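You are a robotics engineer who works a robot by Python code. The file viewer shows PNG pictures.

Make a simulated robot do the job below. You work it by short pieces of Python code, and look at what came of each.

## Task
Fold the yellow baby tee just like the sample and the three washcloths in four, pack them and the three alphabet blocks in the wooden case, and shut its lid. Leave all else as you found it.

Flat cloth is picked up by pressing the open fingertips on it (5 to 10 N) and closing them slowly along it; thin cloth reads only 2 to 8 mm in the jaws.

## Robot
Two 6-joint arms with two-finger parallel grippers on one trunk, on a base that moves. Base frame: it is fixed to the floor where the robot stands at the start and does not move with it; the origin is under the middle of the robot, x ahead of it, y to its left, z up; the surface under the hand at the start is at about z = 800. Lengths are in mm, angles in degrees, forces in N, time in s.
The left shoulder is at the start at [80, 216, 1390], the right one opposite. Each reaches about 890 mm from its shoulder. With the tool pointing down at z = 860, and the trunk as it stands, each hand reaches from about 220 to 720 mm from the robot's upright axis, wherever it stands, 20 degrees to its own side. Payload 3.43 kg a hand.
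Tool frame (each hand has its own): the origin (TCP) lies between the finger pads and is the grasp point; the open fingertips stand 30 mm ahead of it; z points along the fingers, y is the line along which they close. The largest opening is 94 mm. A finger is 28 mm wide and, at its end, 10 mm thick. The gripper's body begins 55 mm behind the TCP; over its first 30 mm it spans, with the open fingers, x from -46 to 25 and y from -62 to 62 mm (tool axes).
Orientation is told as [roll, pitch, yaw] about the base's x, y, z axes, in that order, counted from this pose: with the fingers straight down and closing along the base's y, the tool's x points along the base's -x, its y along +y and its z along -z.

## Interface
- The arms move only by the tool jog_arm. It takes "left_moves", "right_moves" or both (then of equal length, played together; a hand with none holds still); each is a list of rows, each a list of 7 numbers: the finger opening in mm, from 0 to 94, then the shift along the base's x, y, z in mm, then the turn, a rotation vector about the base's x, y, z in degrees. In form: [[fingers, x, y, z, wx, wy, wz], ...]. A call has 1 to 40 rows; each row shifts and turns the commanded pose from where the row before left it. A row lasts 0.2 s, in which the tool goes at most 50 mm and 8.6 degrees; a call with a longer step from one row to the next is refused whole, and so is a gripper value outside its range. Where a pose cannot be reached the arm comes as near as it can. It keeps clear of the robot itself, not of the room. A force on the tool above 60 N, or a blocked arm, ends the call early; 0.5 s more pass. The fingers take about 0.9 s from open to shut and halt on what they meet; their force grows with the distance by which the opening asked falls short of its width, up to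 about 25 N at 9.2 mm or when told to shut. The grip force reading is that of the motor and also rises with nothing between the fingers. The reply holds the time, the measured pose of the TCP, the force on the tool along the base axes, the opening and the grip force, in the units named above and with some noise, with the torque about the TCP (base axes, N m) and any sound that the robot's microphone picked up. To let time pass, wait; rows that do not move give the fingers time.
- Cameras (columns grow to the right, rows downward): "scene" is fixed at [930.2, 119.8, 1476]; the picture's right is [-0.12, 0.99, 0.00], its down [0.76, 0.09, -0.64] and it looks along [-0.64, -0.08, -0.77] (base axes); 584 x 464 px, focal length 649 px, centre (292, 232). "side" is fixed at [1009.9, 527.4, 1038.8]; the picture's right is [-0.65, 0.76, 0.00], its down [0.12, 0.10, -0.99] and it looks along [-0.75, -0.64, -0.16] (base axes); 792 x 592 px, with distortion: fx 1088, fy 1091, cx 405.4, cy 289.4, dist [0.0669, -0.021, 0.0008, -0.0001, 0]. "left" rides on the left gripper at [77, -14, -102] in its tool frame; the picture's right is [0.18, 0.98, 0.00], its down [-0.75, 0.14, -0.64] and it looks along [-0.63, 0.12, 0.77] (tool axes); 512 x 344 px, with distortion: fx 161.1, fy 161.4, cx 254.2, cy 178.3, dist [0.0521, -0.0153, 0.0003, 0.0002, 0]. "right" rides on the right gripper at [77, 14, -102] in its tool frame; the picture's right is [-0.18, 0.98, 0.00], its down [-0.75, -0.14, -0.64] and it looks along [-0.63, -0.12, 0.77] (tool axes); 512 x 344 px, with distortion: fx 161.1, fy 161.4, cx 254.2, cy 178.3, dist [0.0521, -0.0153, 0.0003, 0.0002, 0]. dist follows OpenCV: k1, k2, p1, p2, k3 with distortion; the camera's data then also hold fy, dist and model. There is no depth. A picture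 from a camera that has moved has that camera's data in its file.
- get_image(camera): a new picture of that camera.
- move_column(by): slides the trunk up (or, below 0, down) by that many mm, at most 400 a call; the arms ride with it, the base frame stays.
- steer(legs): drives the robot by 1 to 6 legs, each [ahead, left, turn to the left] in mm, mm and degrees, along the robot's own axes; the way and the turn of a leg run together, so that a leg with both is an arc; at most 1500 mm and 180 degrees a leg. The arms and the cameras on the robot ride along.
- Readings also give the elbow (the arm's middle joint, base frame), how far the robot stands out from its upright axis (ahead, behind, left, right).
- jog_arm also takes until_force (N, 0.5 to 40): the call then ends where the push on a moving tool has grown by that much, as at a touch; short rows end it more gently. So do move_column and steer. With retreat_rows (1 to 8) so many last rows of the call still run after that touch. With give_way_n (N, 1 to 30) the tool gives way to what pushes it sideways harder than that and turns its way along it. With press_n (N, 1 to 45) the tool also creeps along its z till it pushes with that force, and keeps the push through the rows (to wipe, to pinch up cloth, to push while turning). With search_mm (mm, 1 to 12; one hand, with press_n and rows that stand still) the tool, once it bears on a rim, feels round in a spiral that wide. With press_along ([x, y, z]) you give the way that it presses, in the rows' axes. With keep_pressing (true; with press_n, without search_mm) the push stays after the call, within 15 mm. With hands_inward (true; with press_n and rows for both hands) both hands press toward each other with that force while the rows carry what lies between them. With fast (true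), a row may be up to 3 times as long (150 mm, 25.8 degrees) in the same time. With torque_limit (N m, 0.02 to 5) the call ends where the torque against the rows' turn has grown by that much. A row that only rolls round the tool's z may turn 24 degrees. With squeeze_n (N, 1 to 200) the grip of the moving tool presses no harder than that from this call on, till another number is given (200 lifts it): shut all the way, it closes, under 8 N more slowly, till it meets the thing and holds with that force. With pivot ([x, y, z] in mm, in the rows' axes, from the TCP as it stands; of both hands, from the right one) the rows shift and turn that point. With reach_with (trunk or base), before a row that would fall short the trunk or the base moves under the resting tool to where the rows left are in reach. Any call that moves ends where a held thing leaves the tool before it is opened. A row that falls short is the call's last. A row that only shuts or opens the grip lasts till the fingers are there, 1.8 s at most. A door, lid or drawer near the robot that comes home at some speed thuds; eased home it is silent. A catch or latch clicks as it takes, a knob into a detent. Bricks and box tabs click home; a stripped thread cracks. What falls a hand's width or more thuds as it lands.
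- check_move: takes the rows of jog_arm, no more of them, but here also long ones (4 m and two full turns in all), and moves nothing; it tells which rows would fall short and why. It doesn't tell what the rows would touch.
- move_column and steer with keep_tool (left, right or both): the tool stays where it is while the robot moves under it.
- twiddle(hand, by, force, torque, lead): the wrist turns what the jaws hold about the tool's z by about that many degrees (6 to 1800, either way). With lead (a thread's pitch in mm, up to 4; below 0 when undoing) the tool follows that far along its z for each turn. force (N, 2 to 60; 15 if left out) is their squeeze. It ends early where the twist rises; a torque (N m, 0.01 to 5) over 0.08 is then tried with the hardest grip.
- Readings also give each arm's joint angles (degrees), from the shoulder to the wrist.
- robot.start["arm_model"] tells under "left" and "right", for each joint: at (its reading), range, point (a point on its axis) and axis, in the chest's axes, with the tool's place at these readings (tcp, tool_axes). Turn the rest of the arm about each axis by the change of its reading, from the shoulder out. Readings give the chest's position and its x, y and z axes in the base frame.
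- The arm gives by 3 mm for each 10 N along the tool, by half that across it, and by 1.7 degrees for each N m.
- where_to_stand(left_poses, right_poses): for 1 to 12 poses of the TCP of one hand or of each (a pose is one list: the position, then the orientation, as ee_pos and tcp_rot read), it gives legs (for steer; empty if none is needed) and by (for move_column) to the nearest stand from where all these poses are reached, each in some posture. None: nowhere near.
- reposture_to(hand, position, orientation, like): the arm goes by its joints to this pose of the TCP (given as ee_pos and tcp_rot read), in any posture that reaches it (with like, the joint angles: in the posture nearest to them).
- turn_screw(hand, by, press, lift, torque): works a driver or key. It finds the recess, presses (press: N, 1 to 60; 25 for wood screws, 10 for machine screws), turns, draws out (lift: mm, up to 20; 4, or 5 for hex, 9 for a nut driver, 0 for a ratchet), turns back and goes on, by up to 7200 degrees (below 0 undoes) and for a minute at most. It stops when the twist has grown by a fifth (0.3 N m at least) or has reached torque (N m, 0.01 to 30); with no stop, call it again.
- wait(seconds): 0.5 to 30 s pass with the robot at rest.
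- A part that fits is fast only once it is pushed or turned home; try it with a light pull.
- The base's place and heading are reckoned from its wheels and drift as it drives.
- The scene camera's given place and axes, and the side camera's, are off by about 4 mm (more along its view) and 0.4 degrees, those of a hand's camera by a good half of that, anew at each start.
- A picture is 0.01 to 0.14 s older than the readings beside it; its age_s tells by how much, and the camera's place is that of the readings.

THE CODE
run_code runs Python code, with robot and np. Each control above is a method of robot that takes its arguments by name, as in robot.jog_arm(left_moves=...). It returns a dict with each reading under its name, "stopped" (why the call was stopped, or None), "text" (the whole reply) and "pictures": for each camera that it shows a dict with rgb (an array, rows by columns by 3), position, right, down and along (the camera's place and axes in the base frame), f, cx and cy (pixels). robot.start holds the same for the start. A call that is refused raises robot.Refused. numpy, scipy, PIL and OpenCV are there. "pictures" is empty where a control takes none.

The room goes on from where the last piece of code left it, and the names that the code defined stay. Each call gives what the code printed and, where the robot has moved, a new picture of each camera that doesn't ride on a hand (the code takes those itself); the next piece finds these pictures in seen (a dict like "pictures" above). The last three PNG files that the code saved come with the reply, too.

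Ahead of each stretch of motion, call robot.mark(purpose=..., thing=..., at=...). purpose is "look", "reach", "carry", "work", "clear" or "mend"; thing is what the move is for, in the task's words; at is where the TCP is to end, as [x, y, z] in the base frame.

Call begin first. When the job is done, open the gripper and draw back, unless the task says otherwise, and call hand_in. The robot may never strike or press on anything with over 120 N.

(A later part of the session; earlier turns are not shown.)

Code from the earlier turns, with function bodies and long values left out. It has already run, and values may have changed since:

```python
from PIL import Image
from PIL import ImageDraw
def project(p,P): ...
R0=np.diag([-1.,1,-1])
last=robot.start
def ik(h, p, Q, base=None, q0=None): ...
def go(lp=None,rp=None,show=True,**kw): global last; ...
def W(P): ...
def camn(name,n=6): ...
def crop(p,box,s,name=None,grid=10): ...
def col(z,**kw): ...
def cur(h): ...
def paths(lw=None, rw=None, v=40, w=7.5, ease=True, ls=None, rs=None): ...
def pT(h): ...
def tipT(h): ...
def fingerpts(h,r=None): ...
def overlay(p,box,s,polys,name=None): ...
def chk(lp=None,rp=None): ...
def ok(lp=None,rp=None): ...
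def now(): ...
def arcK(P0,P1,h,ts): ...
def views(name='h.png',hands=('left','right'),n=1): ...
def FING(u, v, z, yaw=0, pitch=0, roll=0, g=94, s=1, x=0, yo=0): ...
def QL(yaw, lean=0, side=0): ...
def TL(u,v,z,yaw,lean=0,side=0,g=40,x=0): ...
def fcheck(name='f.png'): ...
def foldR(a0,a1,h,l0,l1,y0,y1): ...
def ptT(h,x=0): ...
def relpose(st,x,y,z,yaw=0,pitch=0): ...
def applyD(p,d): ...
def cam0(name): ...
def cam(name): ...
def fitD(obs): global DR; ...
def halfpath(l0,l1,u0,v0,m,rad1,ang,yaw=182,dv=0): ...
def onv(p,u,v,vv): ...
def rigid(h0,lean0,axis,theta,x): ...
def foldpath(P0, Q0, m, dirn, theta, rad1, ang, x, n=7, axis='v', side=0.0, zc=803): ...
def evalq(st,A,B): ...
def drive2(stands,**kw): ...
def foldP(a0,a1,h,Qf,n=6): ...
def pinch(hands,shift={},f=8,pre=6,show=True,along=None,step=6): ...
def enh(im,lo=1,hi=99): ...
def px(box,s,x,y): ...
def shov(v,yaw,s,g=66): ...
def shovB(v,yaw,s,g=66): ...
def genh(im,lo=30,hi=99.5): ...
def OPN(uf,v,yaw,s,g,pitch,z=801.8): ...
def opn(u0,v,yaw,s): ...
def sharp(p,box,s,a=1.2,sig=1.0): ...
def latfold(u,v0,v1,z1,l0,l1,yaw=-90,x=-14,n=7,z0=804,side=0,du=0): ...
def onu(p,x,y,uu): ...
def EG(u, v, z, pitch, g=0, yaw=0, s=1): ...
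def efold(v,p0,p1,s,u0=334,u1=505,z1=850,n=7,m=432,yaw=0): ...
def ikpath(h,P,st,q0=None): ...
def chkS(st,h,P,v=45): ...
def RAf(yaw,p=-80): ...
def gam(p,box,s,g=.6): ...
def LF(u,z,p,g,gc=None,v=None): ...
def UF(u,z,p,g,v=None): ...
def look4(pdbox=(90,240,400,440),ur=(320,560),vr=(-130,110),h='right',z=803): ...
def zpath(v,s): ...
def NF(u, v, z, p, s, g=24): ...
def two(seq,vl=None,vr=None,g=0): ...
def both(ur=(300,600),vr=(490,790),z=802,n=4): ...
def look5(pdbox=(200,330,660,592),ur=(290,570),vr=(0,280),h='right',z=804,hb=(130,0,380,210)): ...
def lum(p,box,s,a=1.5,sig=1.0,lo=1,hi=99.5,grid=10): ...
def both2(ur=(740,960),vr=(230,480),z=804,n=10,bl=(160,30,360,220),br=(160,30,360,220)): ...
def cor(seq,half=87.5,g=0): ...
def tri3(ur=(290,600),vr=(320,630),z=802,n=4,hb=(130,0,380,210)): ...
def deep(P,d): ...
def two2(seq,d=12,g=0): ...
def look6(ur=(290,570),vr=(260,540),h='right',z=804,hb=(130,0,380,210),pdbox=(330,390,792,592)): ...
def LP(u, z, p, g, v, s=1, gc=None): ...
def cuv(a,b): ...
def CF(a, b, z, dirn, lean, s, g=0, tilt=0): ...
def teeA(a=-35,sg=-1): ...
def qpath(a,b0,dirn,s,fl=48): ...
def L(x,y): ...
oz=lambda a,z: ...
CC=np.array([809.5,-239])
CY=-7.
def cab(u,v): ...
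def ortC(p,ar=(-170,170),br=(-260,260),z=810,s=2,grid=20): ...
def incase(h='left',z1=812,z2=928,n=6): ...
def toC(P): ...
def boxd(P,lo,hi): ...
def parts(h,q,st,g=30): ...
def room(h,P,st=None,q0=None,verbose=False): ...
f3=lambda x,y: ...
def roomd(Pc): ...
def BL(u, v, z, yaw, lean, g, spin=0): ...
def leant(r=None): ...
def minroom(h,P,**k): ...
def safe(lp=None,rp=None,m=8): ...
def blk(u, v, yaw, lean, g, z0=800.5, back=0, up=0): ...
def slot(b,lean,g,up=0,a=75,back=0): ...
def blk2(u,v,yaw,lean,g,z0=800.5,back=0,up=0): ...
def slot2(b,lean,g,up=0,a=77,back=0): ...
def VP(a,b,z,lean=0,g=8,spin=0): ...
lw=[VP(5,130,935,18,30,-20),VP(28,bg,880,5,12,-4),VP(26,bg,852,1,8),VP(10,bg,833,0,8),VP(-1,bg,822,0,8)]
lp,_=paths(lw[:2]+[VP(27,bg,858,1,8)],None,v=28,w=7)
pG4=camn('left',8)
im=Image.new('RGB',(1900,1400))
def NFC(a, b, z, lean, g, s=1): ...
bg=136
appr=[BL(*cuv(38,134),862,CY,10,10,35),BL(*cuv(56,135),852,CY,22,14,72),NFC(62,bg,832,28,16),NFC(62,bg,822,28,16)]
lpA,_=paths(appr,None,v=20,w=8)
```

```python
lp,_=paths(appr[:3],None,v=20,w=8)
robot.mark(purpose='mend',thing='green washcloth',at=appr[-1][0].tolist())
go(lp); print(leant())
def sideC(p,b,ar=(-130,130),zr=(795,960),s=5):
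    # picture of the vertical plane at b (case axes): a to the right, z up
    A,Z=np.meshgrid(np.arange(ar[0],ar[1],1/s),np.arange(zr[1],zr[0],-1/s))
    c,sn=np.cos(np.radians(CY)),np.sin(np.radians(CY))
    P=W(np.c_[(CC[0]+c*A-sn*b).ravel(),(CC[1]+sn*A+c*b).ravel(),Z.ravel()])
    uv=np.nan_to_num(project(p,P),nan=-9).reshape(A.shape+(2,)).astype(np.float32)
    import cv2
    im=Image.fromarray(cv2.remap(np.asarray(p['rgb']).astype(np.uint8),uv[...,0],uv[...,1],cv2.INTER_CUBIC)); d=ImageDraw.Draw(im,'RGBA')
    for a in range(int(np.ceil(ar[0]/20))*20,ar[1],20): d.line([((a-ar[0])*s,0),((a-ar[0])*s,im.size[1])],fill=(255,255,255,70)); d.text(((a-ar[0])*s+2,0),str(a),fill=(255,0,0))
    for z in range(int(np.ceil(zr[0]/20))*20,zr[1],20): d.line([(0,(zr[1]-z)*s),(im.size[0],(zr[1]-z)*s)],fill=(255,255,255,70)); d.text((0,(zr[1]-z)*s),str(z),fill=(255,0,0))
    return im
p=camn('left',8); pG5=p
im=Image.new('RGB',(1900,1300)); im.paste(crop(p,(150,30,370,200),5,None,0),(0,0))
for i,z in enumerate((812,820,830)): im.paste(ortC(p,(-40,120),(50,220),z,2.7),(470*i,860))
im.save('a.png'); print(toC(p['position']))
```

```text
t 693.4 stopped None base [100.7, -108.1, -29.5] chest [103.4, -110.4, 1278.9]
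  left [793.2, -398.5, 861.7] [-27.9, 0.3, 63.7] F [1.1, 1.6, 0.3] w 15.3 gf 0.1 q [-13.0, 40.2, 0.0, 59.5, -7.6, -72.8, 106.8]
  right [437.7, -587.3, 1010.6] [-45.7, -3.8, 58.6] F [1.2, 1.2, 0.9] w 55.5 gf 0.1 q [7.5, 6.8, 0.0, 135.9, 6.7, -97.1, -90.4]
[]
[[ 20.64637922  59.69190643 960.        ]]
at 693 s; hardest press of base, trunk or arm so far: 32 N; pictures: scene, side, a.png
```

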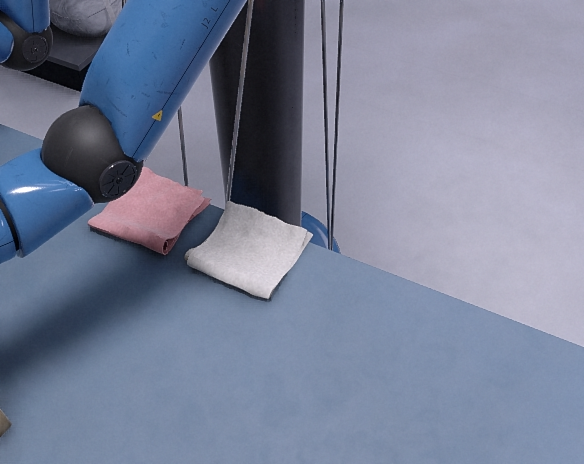

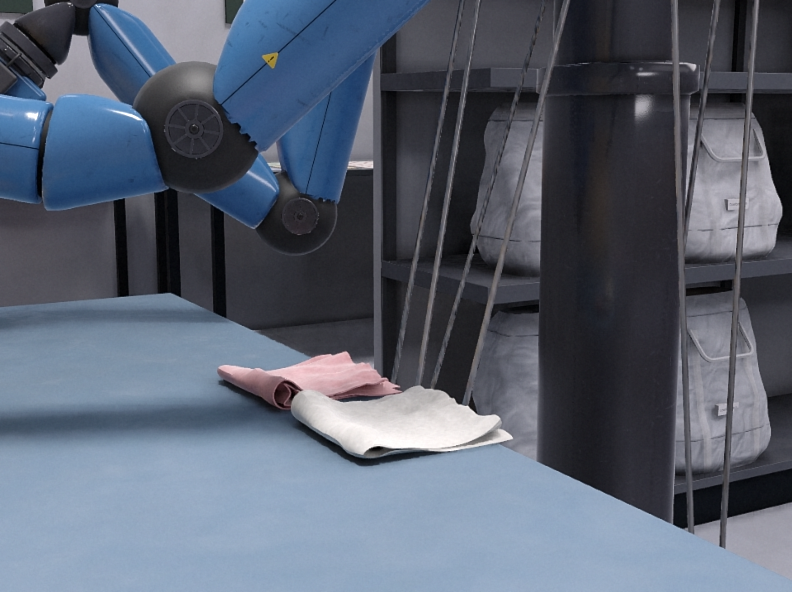

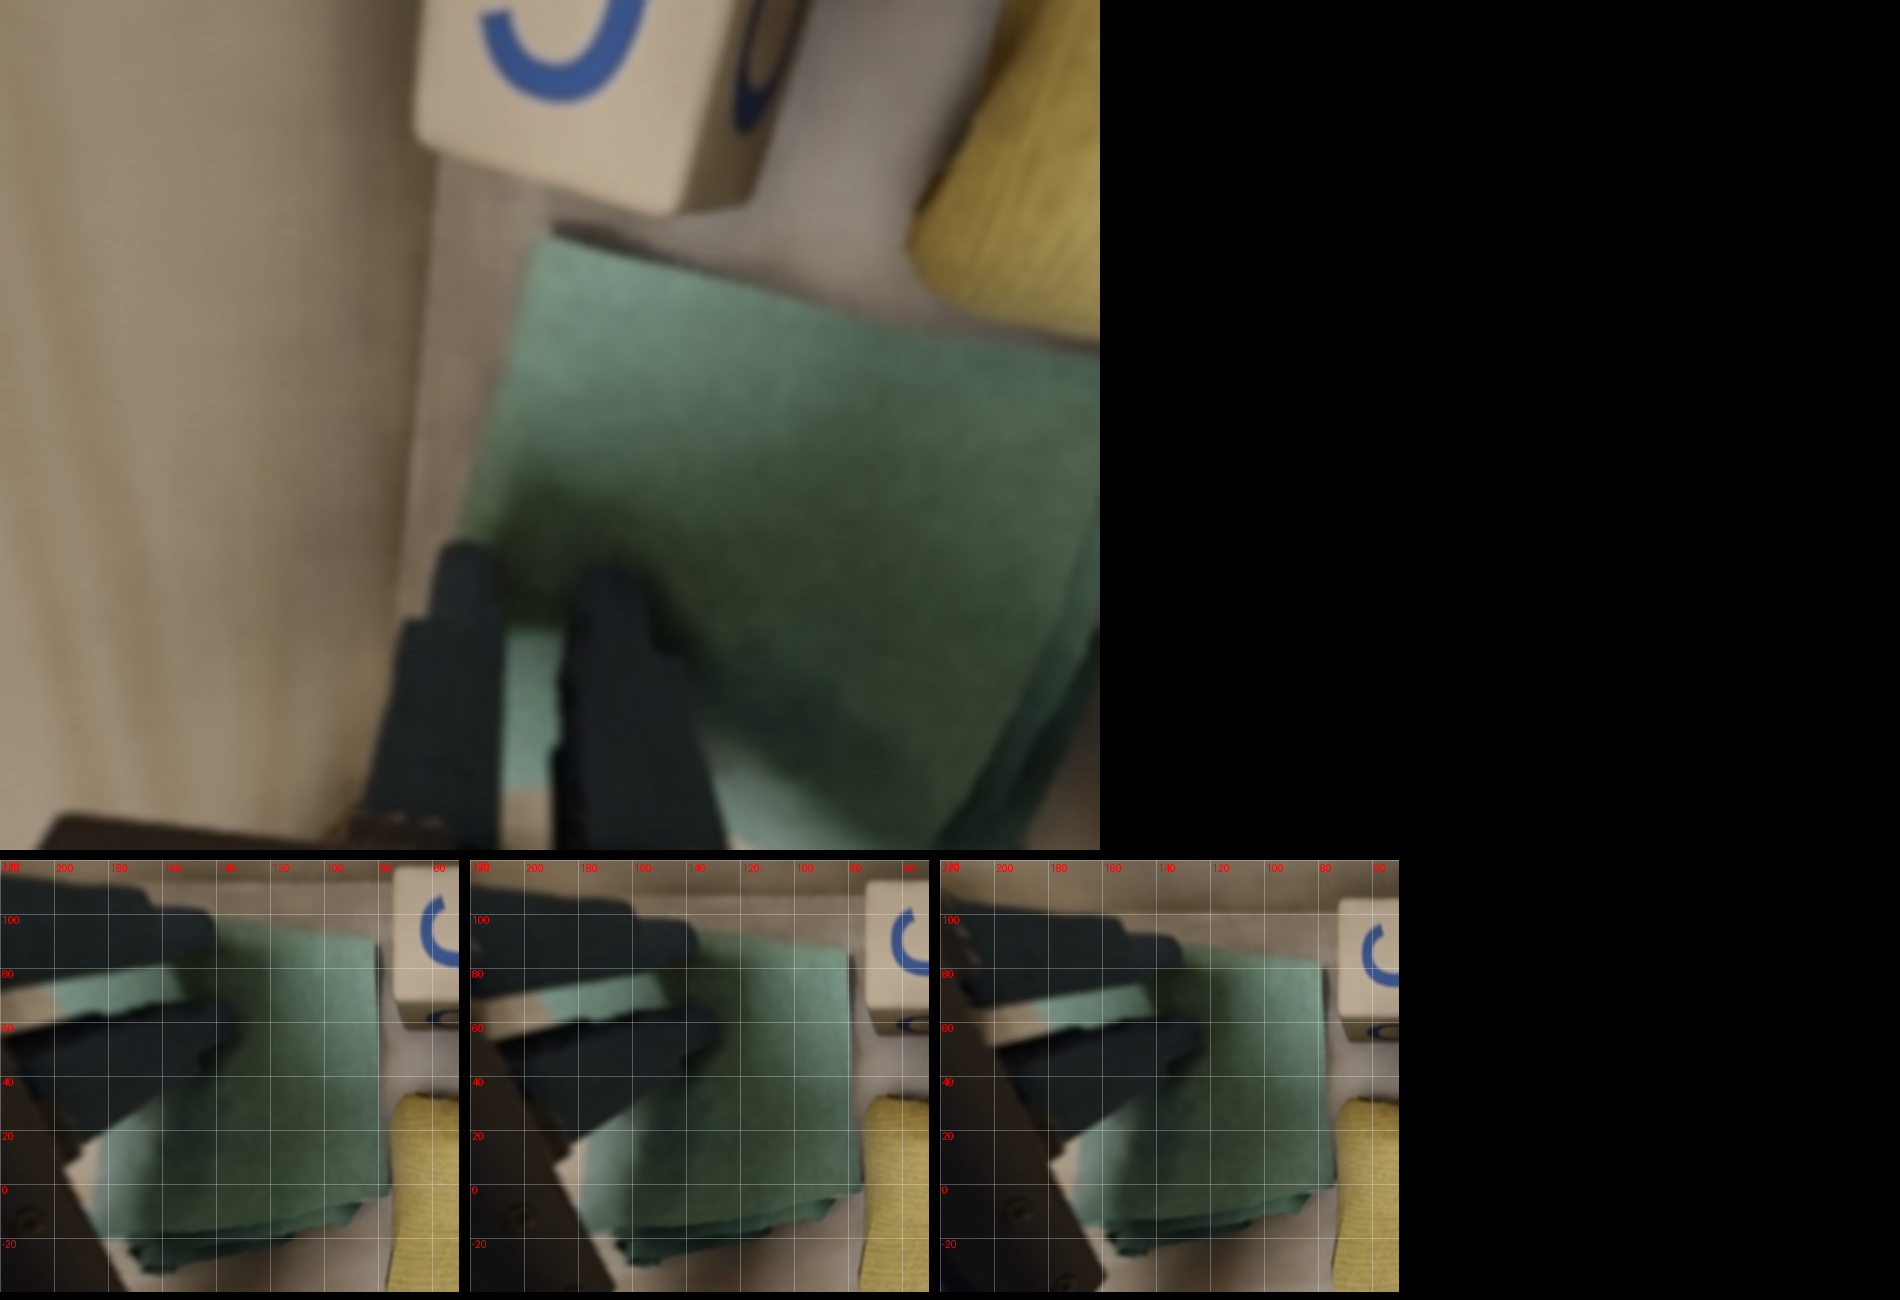

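```python
go([NFC(62,bg,825,28,16),NFC(62,bg,821,28,16)],None,show=False)
r=go([cur('left')]*4,None,press_n=7,press_along=[0,0,-1])
def nfz(h='left'):
    p,Q,g=cur(h); M=Q.as_matrix()@R0; c=[p+30*M[:,2]+s*last[h+'_grip_width']/2*M[:,1] for s in(1,-1)]
    c=toC(np.array(c)); return c[np.argsort(c[:,0])].round(1)
print(nfz())
```

```text
t 695.4 stopped None base [100.7, -108.1, -29.5] chest [102.1, -109.7, 1278.9]
  left [793.2, -399.2, 848.0] [-28.2, -0.1, 63.5] F [1.6, 2.4, 6.6] w 14.7 gf 0.0 q [-13.1, 40.3, 0.0, 56.6, -8.1, -70.0, 107.1]
  right [436.7, -586.7, 1011.0] [-45.8, -3.8, 58.6] F [1.6, 1.1, 0.9] w 55.5 gf 0.0 q [7.5, 6.7, 0.0, 135.9, 6.7, -97.1, -90.4]
[[ 63.1 135.3 818.1]
 [ 76.  135.3 825. ]]
at 695 s; hardest press of base, trunk or arm so far: 32 N; pictures: scene, side
```

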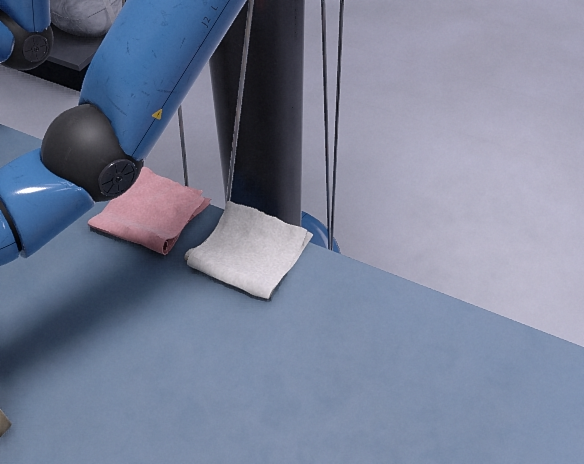

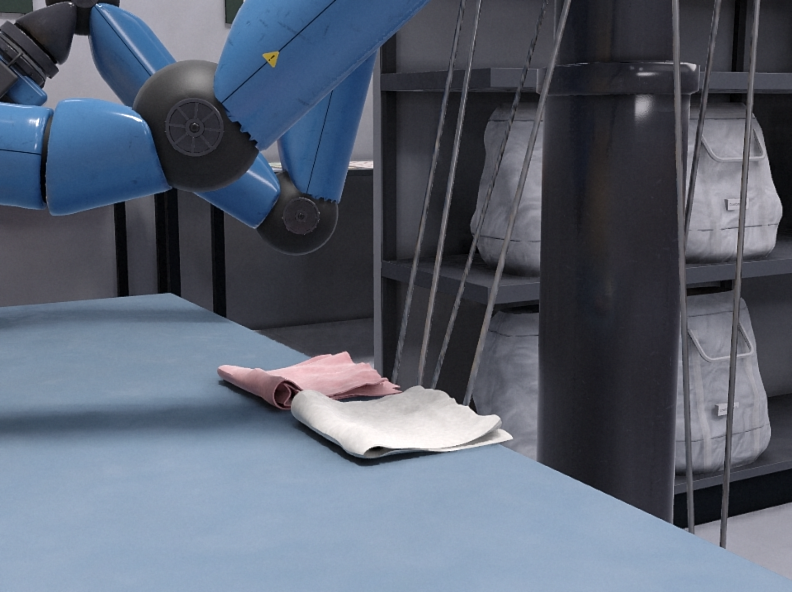

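```python
ae=-19
drag=[NFC(63+(ae-63)*t,135.5+5*t,818.1-3.5*(28-max(l,0))/28,l,g) for t,l,g in[(.05,28,16),(.13,28,16),(.23,28,22),(.33,27,30),(.43,25,38),(.53,23,44),(.62,20,44),(.71,16,44),(.79,12,44),(.86,8,44),(.92,4,44),(.97,0,44),(1,-3.5,44),(1,-3.5,44)]]
if safe(drag):
    r=go(drag,None,press_n=7,press_along=[0,0,-1]); print(nfz(),leant())
    p=camn('left',8)
    im=Image.new('RGB',(1900,1300)); im.paste(crop(p,(150,30,400,200),5,None,0),(0,0))
    for i,z in enumerate((812,820,830)): im.paste(ortC(p,(-125,35),(50,220),z,2.7),(470*i,860))
    im.save('a.png')
```

```text
rows 14 ik err 0.0 gap 247 []
left room 0 (0, 28, 'fing', 'back') maxerr 0
t 698.7 stopped None base [100.7, -108.1, -29.5] chest [102.9, -110.1, 1278.9]
  left [750.5, -371.6, 841.7] [3.9, 0.3, 63.4] F [1.5, -0.9, 1.1] w 44.4 gf 0.0 q [-11.1, 57.7, 0.0, 26.3, 1.2, -87.7, 103.9]
  right [437.3, -587.1, 1010.8] [-45.8, -3.8, 58.6] F [0.7, 1.6, 1.3] w 55.5 gf 0.1 q [7.5, 6.8, 0.0, 135.9, 6.7, -97.1, -90.4]
[[-19.3 140.8 813.3]
 [ 25.  140.7 810.3]] []
at 699 s; hardest press of base, trunk or arm so far: 32 N; pictures: scene, side, a.png
```

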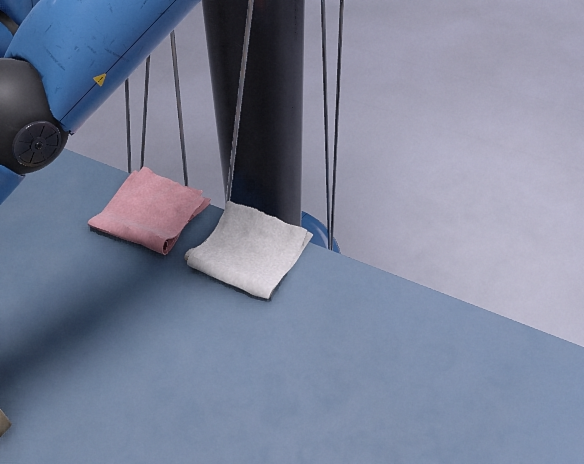

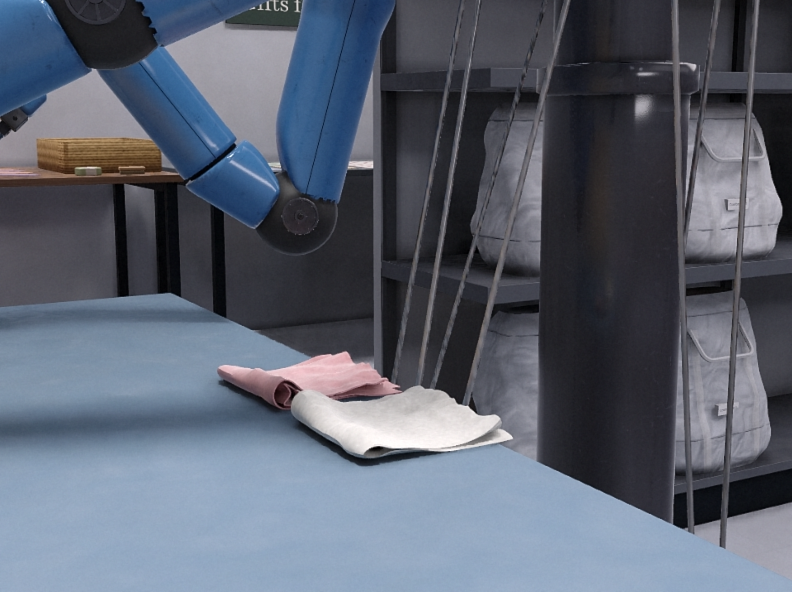

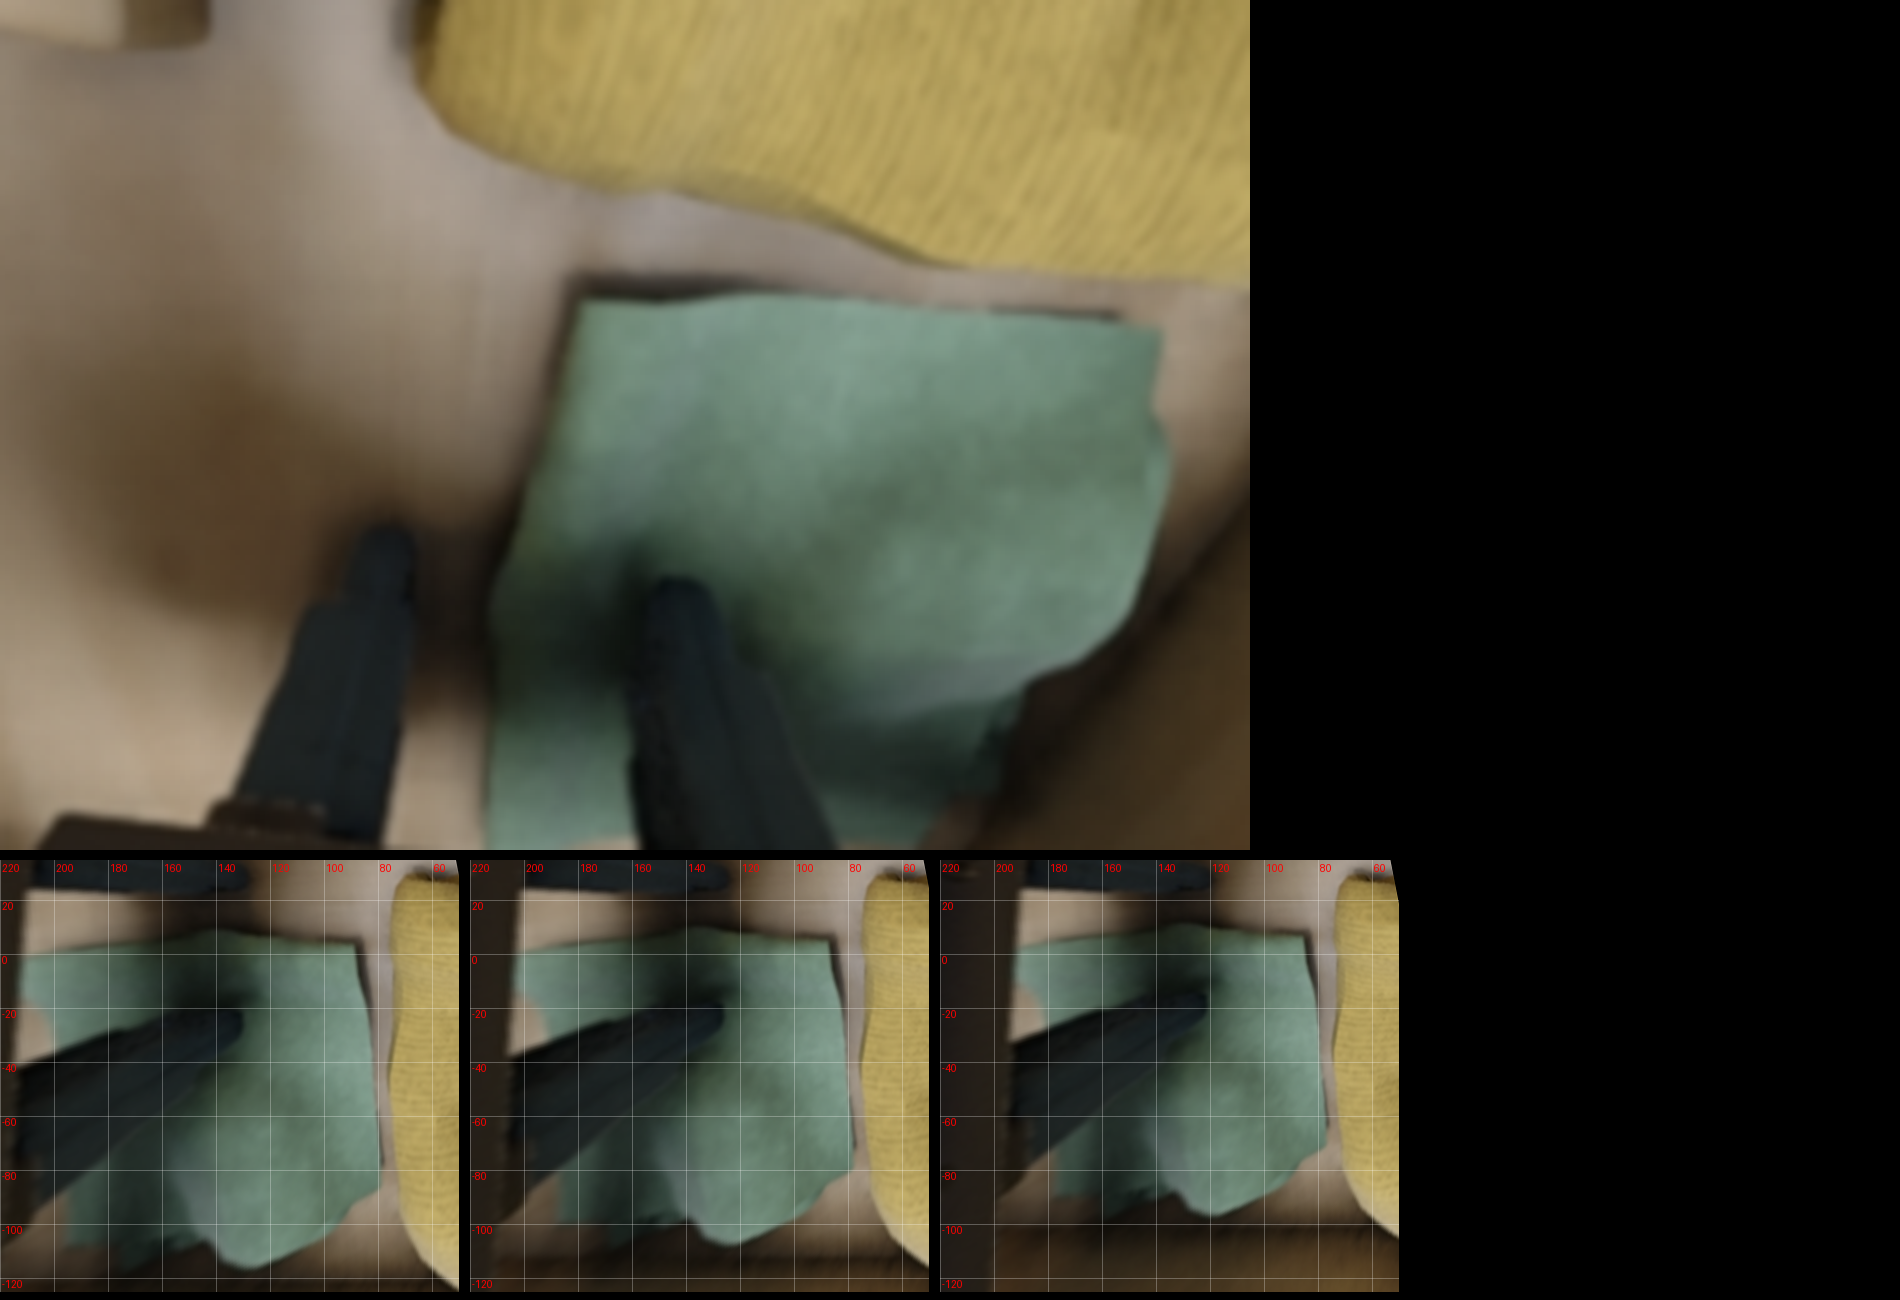

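```python
gs=[40,35,30,25,20,15,10,5,0,0,0]
lp=[]
for i,g in enumerate(gs):
    gl=([44]+gs)[i]  # the jaws lag about one row
    x=NFC(ae,140.5,813.3,-3.5-2.5*(44-gl)/44,max(gl,8)); lp.append((x[0],x[1],g))
if safe(lp):
    r=go(lp,None,press_n=7,press_along=[0,0,-1],squeeze_n=12); print(nfz(),leant())
    p=camn('left',8)
    im=Image.new('RGB',(1900,1300)); im.paste(crop(p,(150,30,400,200),5,None,0),(0,0))
    for i,z in enumerate((812,820,830)): im.paste(ortC(p,(-125,35),(50,220),z,2.7),(470*i,860))
    im.save('a.png')
```

```text
rows 11 ik err 0.0 gap 258 []
left room 0 (0, 33, 'wrist', 'lwall') maxerr 0
t 701.6 stopped None base [100.8, -108.1, -29.5] chest [102.8, -110.1, 1278.9]
  left [736.0, -364.8, 842.1] [5.8, -0.2, 63.6] F [2.3, 0.4, 8.4] w 11.1 gf 9.5 q [-11.4, 53.5, 0.0, 34.7, 1.3, -93.8, 104.6]
  right [437.2, -587.0, 1010.8] [-45.8, -3.8, 58.6] F [-0.1, 0.4, 1.3] w 55.5 gf 0.0 q [7.5, 6.8, 0.0, 135.9, 6.7, -97.1, -90.4]
[[-19.7 140.6 812.8]
 [ -8.7 140.6 811.7]] []
at 702 s; hardest press of base, trunk or arm so far: 32 N; pictures: scene, side, a.png
```

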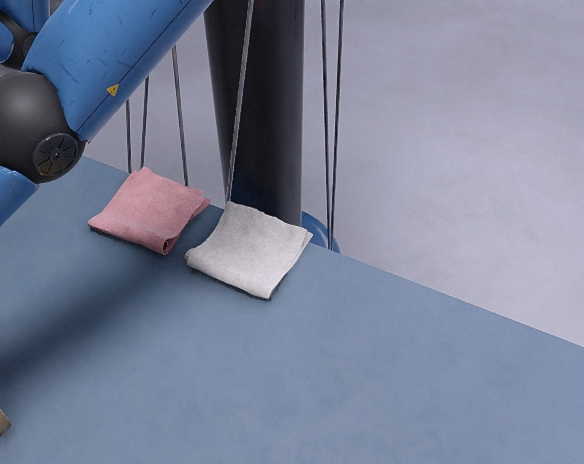

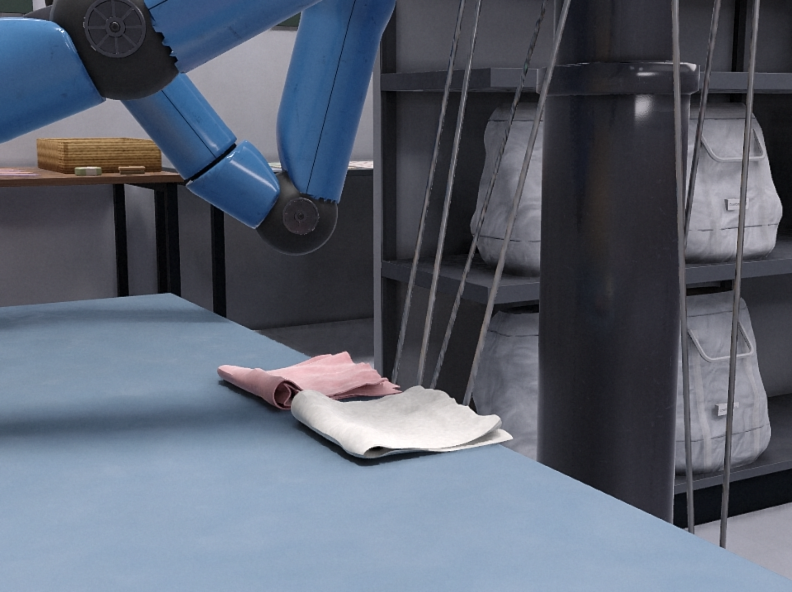

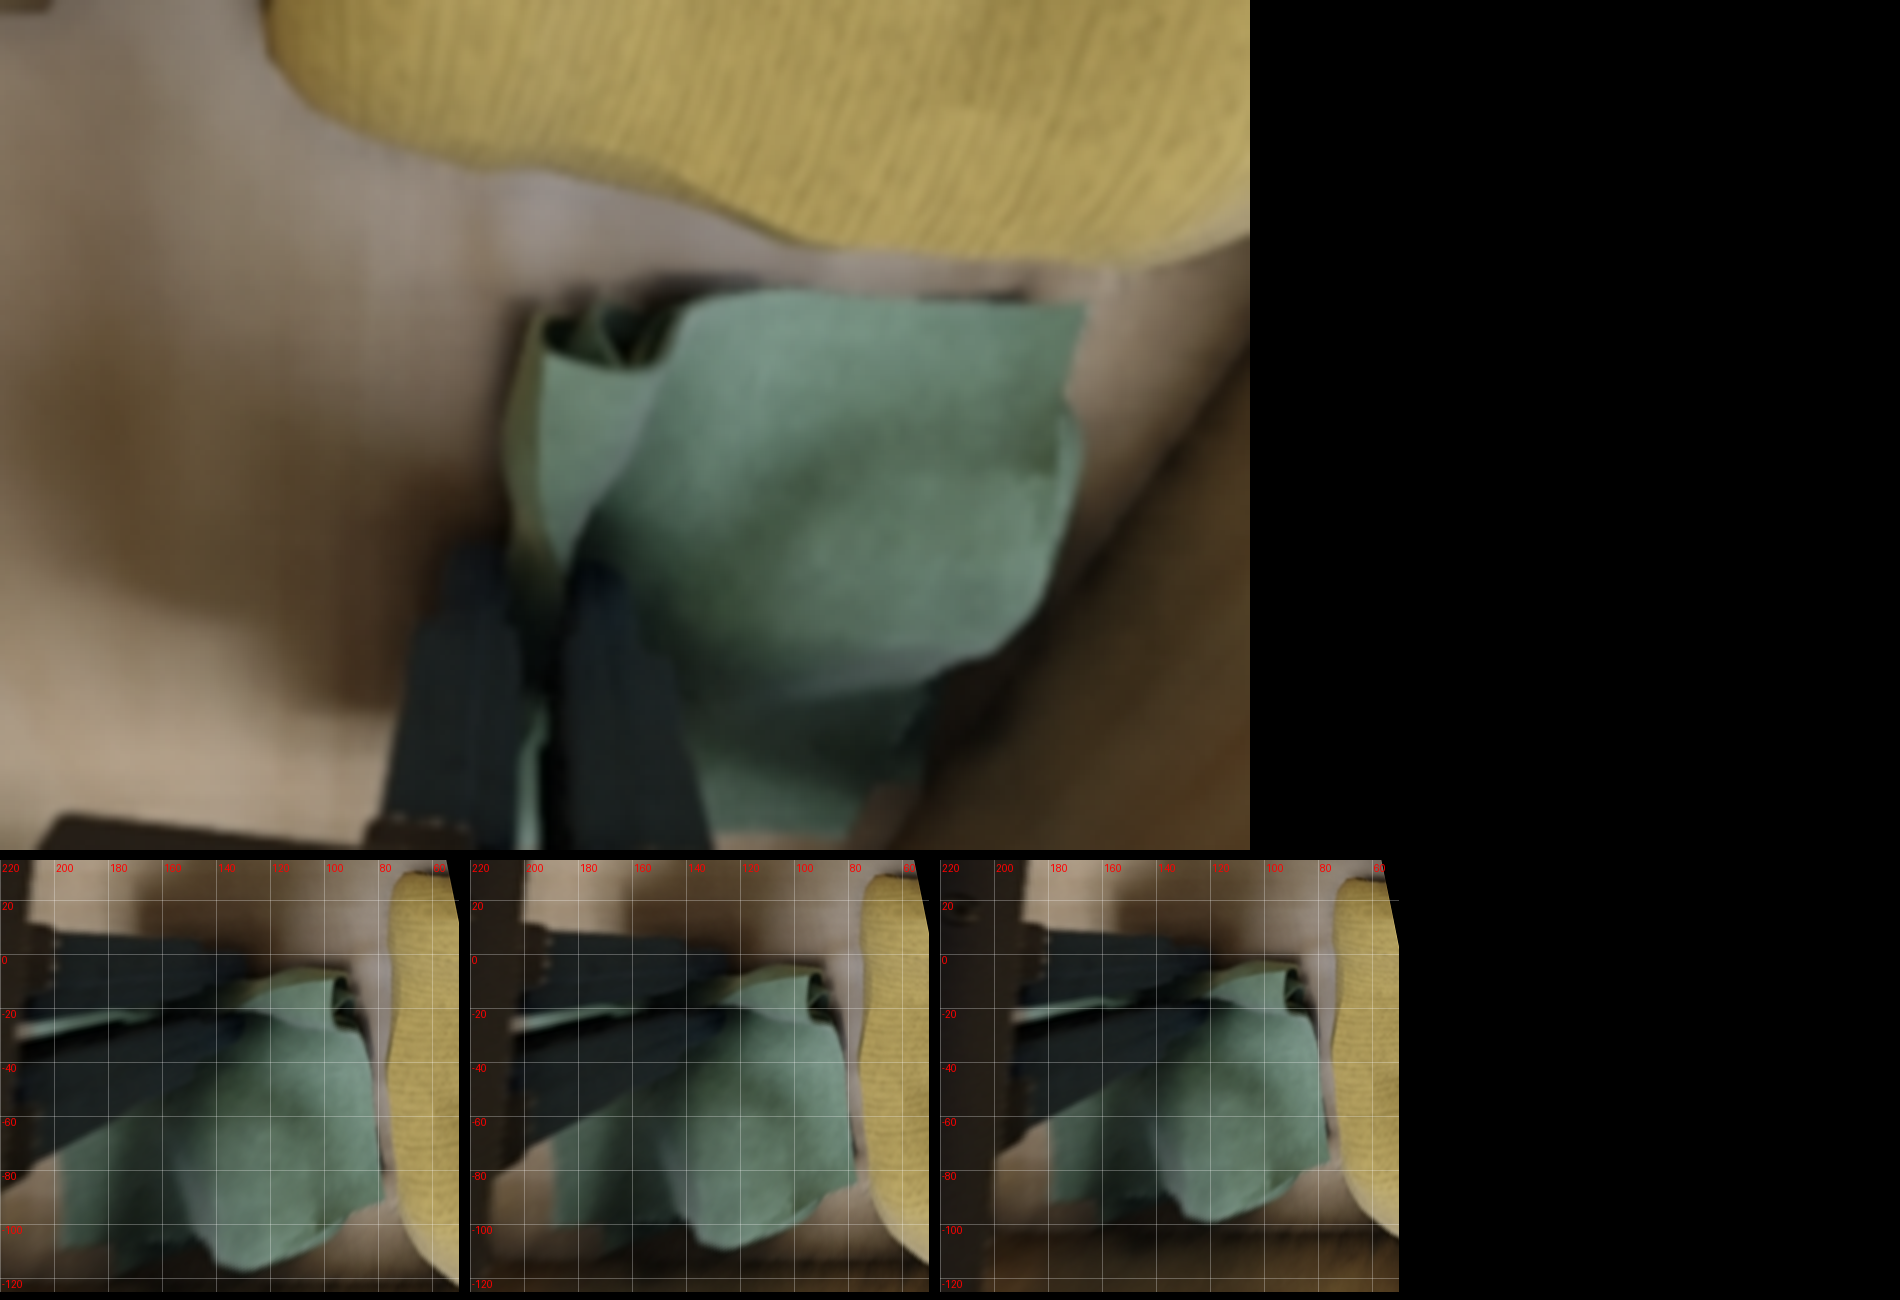

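```python
bg=140.5
lw=[CF(-13,bg,835,0,-2,1),CF(-6,bg,875,0,5,1),CF(10,bg,915,0,12,1),CF(35,bg,945,0,18,1)]
lp,_=paths(lw,None,v=20,w=5)
if safe(lp):
    robot.mark(purpose='mend',thing='green washcloth',at=lp[-1][0].tolist())
    r=go(lp); print(leant())
    p=camn('left',8); pG6=p
    im=Image.new('RGB',(1900,1000)); im.paste(crop(p,(150,0,380,200),5,None,0),(0,0)); im.paste(sideC(p,85,(-30,110),(795,975),5),(1170,0))
    im.save('a.png'); print(toC(p['position']))
```

```text
rows 9 ik err 0.0 gap 246 []
left room 1 (0, 33, 'body', 'lwall') maxerr 0
t 704.5 stopped None base [100.7, -108.1, -29.5] chest [103.4, -110.3, 1278.9]
  left [767.7, -381.5, 969.0] [-17.8, 0.0, 63.7] F [0.0, 0.3, 0.1] w 9.9 gf 13.0 q [-12.6, 45.5, 0.0, 71.9, -4.9, -100.2, 104.3]
  right [437.7, -587.3, 1010.6] [-45.7, -3.8, 58.6] F [1.5, 1.5, 1.5] w 55.5 gf 0.0 q [7.5, 6.8, 0.0, 135.9, 6.7, -97.1, -90.4]
[]
[[   7.77024097   62.88174403 1071.4       ]]
at 705 s; hardest press of base, trunk or arm so far: 32 N; pictures: scene, side, a.png
```

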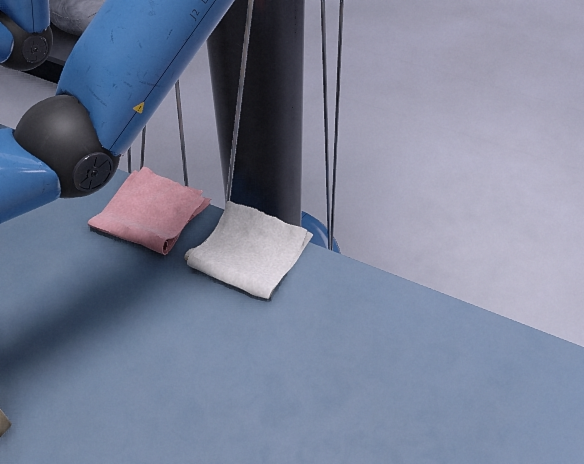

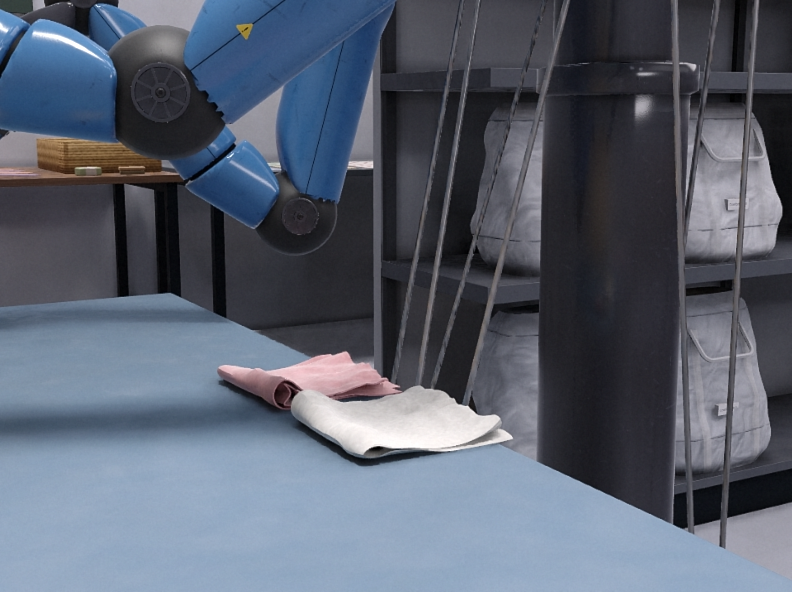

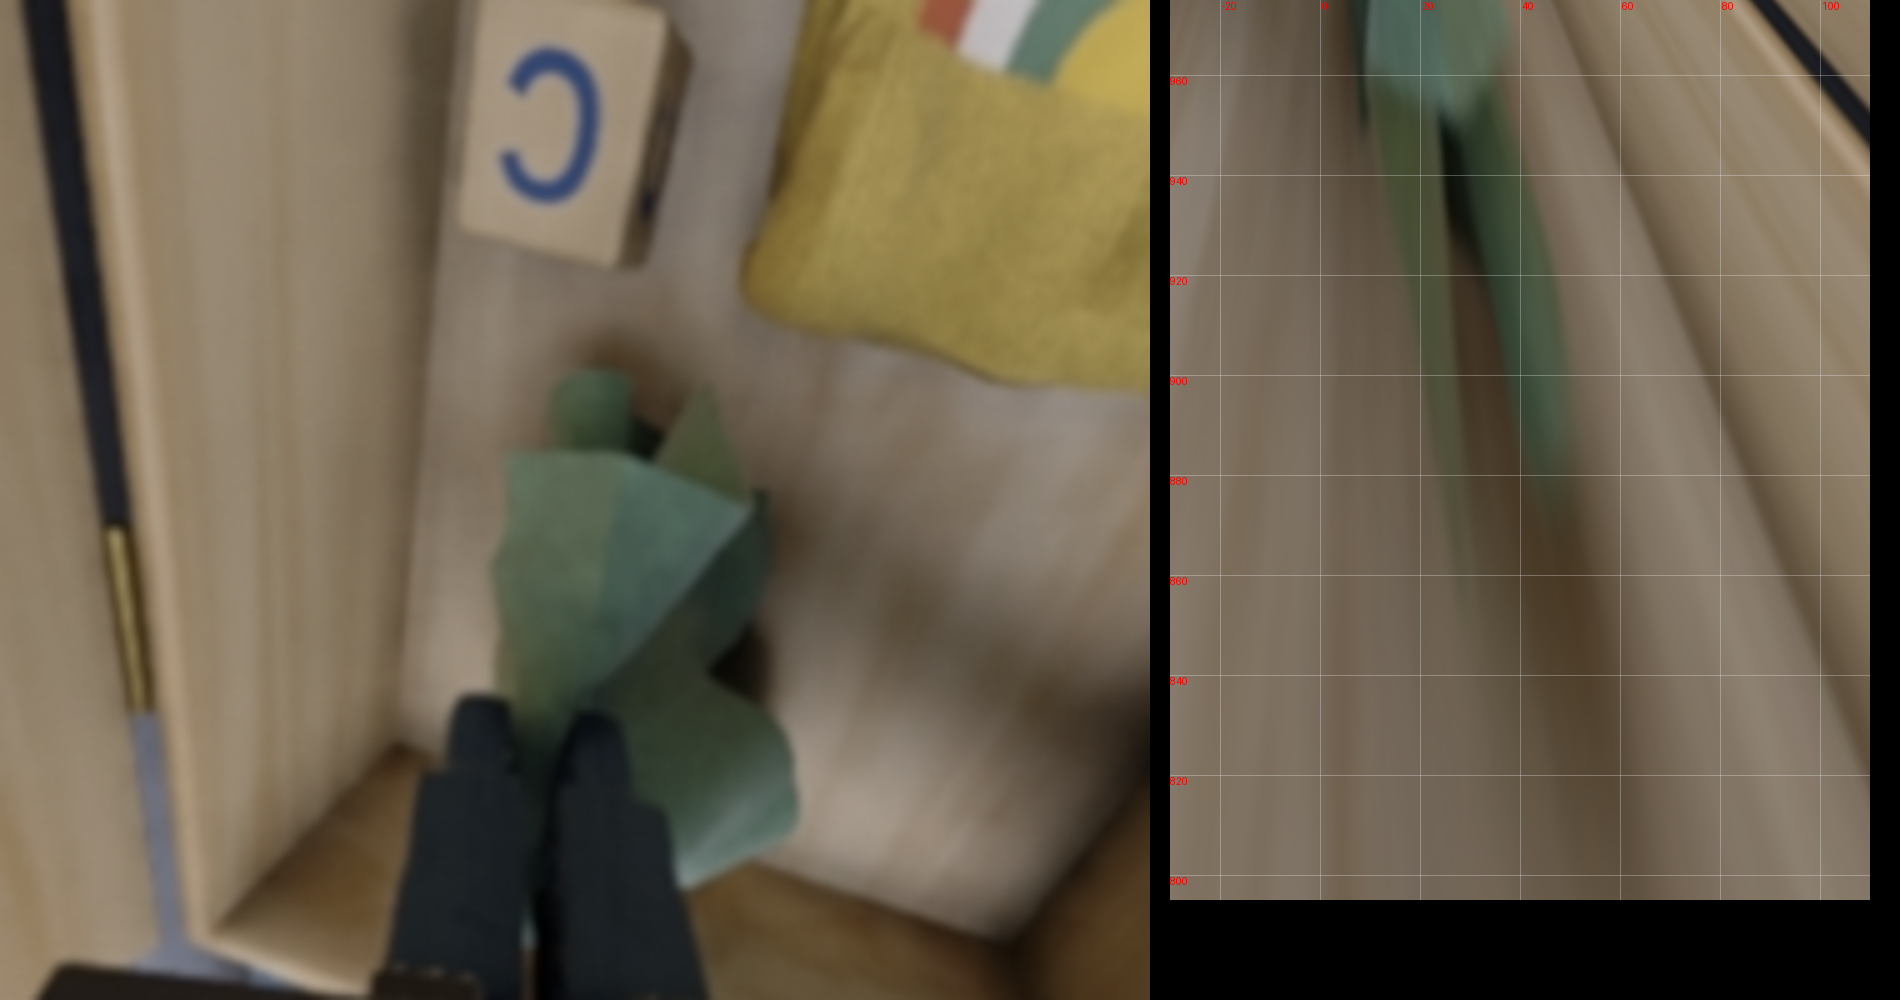

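```python
q=camn('right',8)
uv=project(q,W([np.r_[cuv(40,140),900]]))[0]; print(uv,toC(q['position']))
im=Image.new('RGB',(1900,1500)); im.paste(Image.fromarray(q['rgb']).resize((1024,688),Image.BICUBIC),(0,0))
im.paste(gam(pG6,(225,60,325,185),6) if False else sharp(pG6,(225,60,325,185),7),(1100,0))
for i,z in enumerate((845,880,940)): im.paste(ortC(pG6,(-50,110),(50,220),z,3.5),(620*i,900))
im.save('a.png')
```

```text
[262.07532656 212.23726758] [[-269.20362205 -264.83517528 1066.3       ]]
at 705 s; hardest press of base, trunk or arm so far: 32 N; pictures: a.png
```

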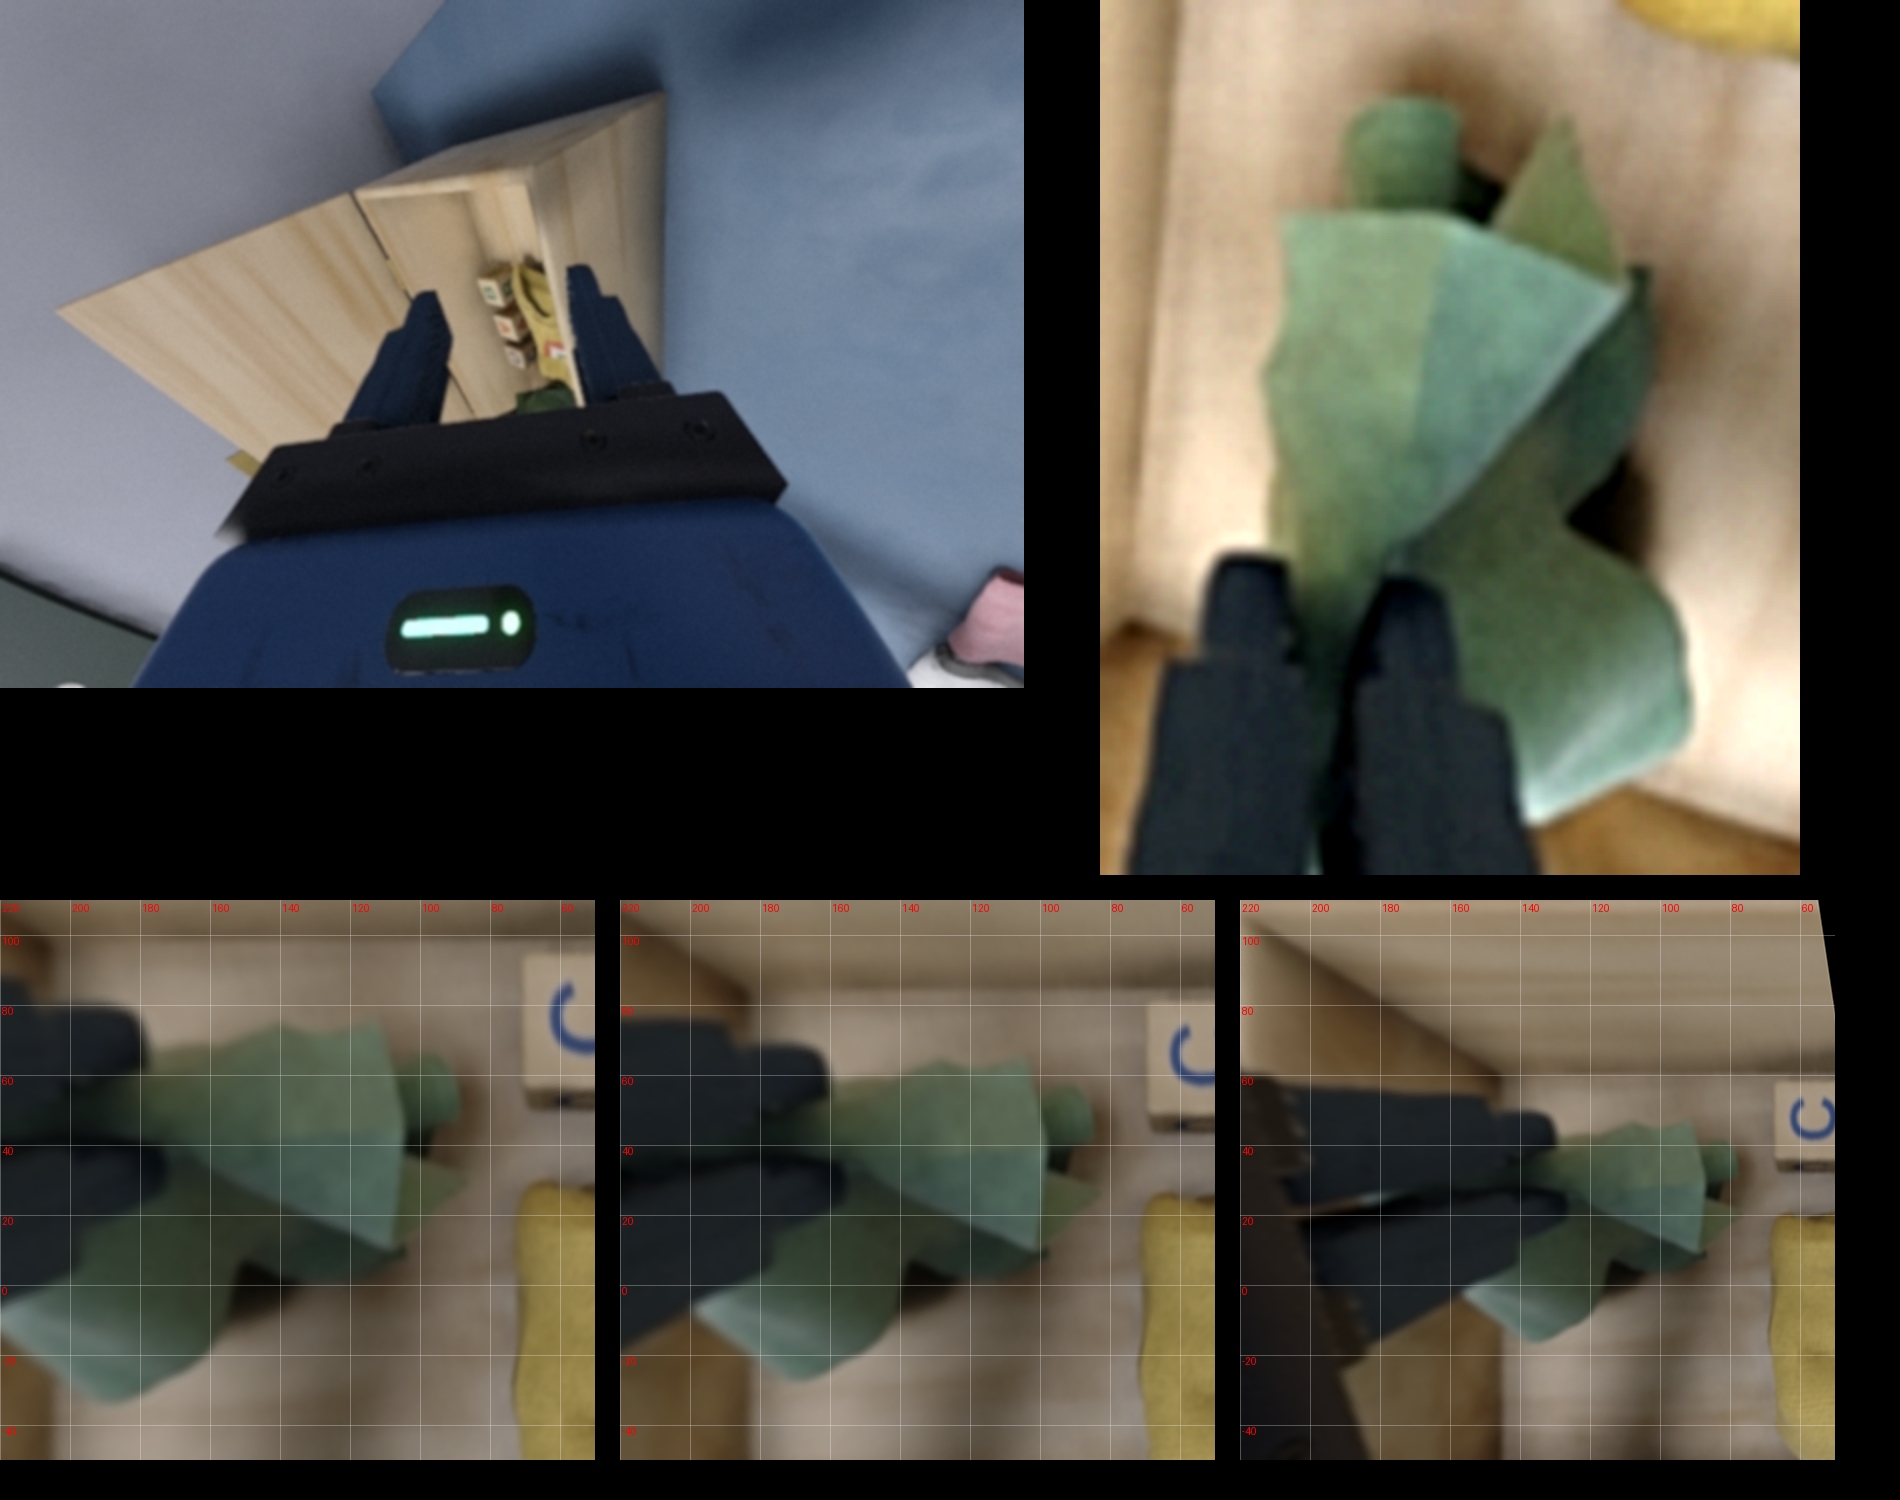

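```python
lw=[BL(835,-100,1005,-7,26,0,90),BL(815,-70,1058,-7,34,0,90),BL(740,80,1058,-5,36,0,90),BL(640,215,990,0,34,0,90),BL(600,250,945,0,28,0,90)]
lp,_=paths(lw,None,v=36,w=7)
if safe(lp):
    robot.mark(purpose='mend',thing='green washcloth',at=lp[-1][0].tolist())
    r=go(lp); print(leant())
    P=W([[600,250,890]]); im=Image.new('RGB',(1900,1000))
    a_=camn('scene',4); uv=project(a_,P)[0].astype(int); im.paste(crop(a_,(uv[0]-90,uv[1]-95,uv[0]+90,uv[1]+95),5,None,0),(0,0))
    b_=camn('side',4); uv=project(b_,P)[0].astype(int); im.paste(crop(b_,(uv[0]-160,uv[1]-160,uv[0]+160,uv[1]+160),3,None,0),(920,0))
    im.save('a.png')
```

```text
rows 17 ik err 25.3 gap 229 [(6, 6, 0), (7, 13, 0), (8, 18, 0), (9, 24, 0), (10, 25, 0), (11, 23, 0), (12, 18, 0), (13, 12, 0), (14, 9, 0), (15, 9, 0), (16, 8, 0)]
left hand would fall short: row 7, 8, 9, 10, 11 (row 7: joint 5 at its end (1 is at the shoulder); short by 11.0 mm and 0.0 degrees; the last pose is in reach with the trunk moved by 50.0 mm; with reach_with the robot looks for a place from which the rows are in reach)
left room 16 (8, 62, 'upper', 'table') maxerr 25
at 705 s; hardest press of base, trunk or arm so far: 32 N; pictures: scene, side
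```

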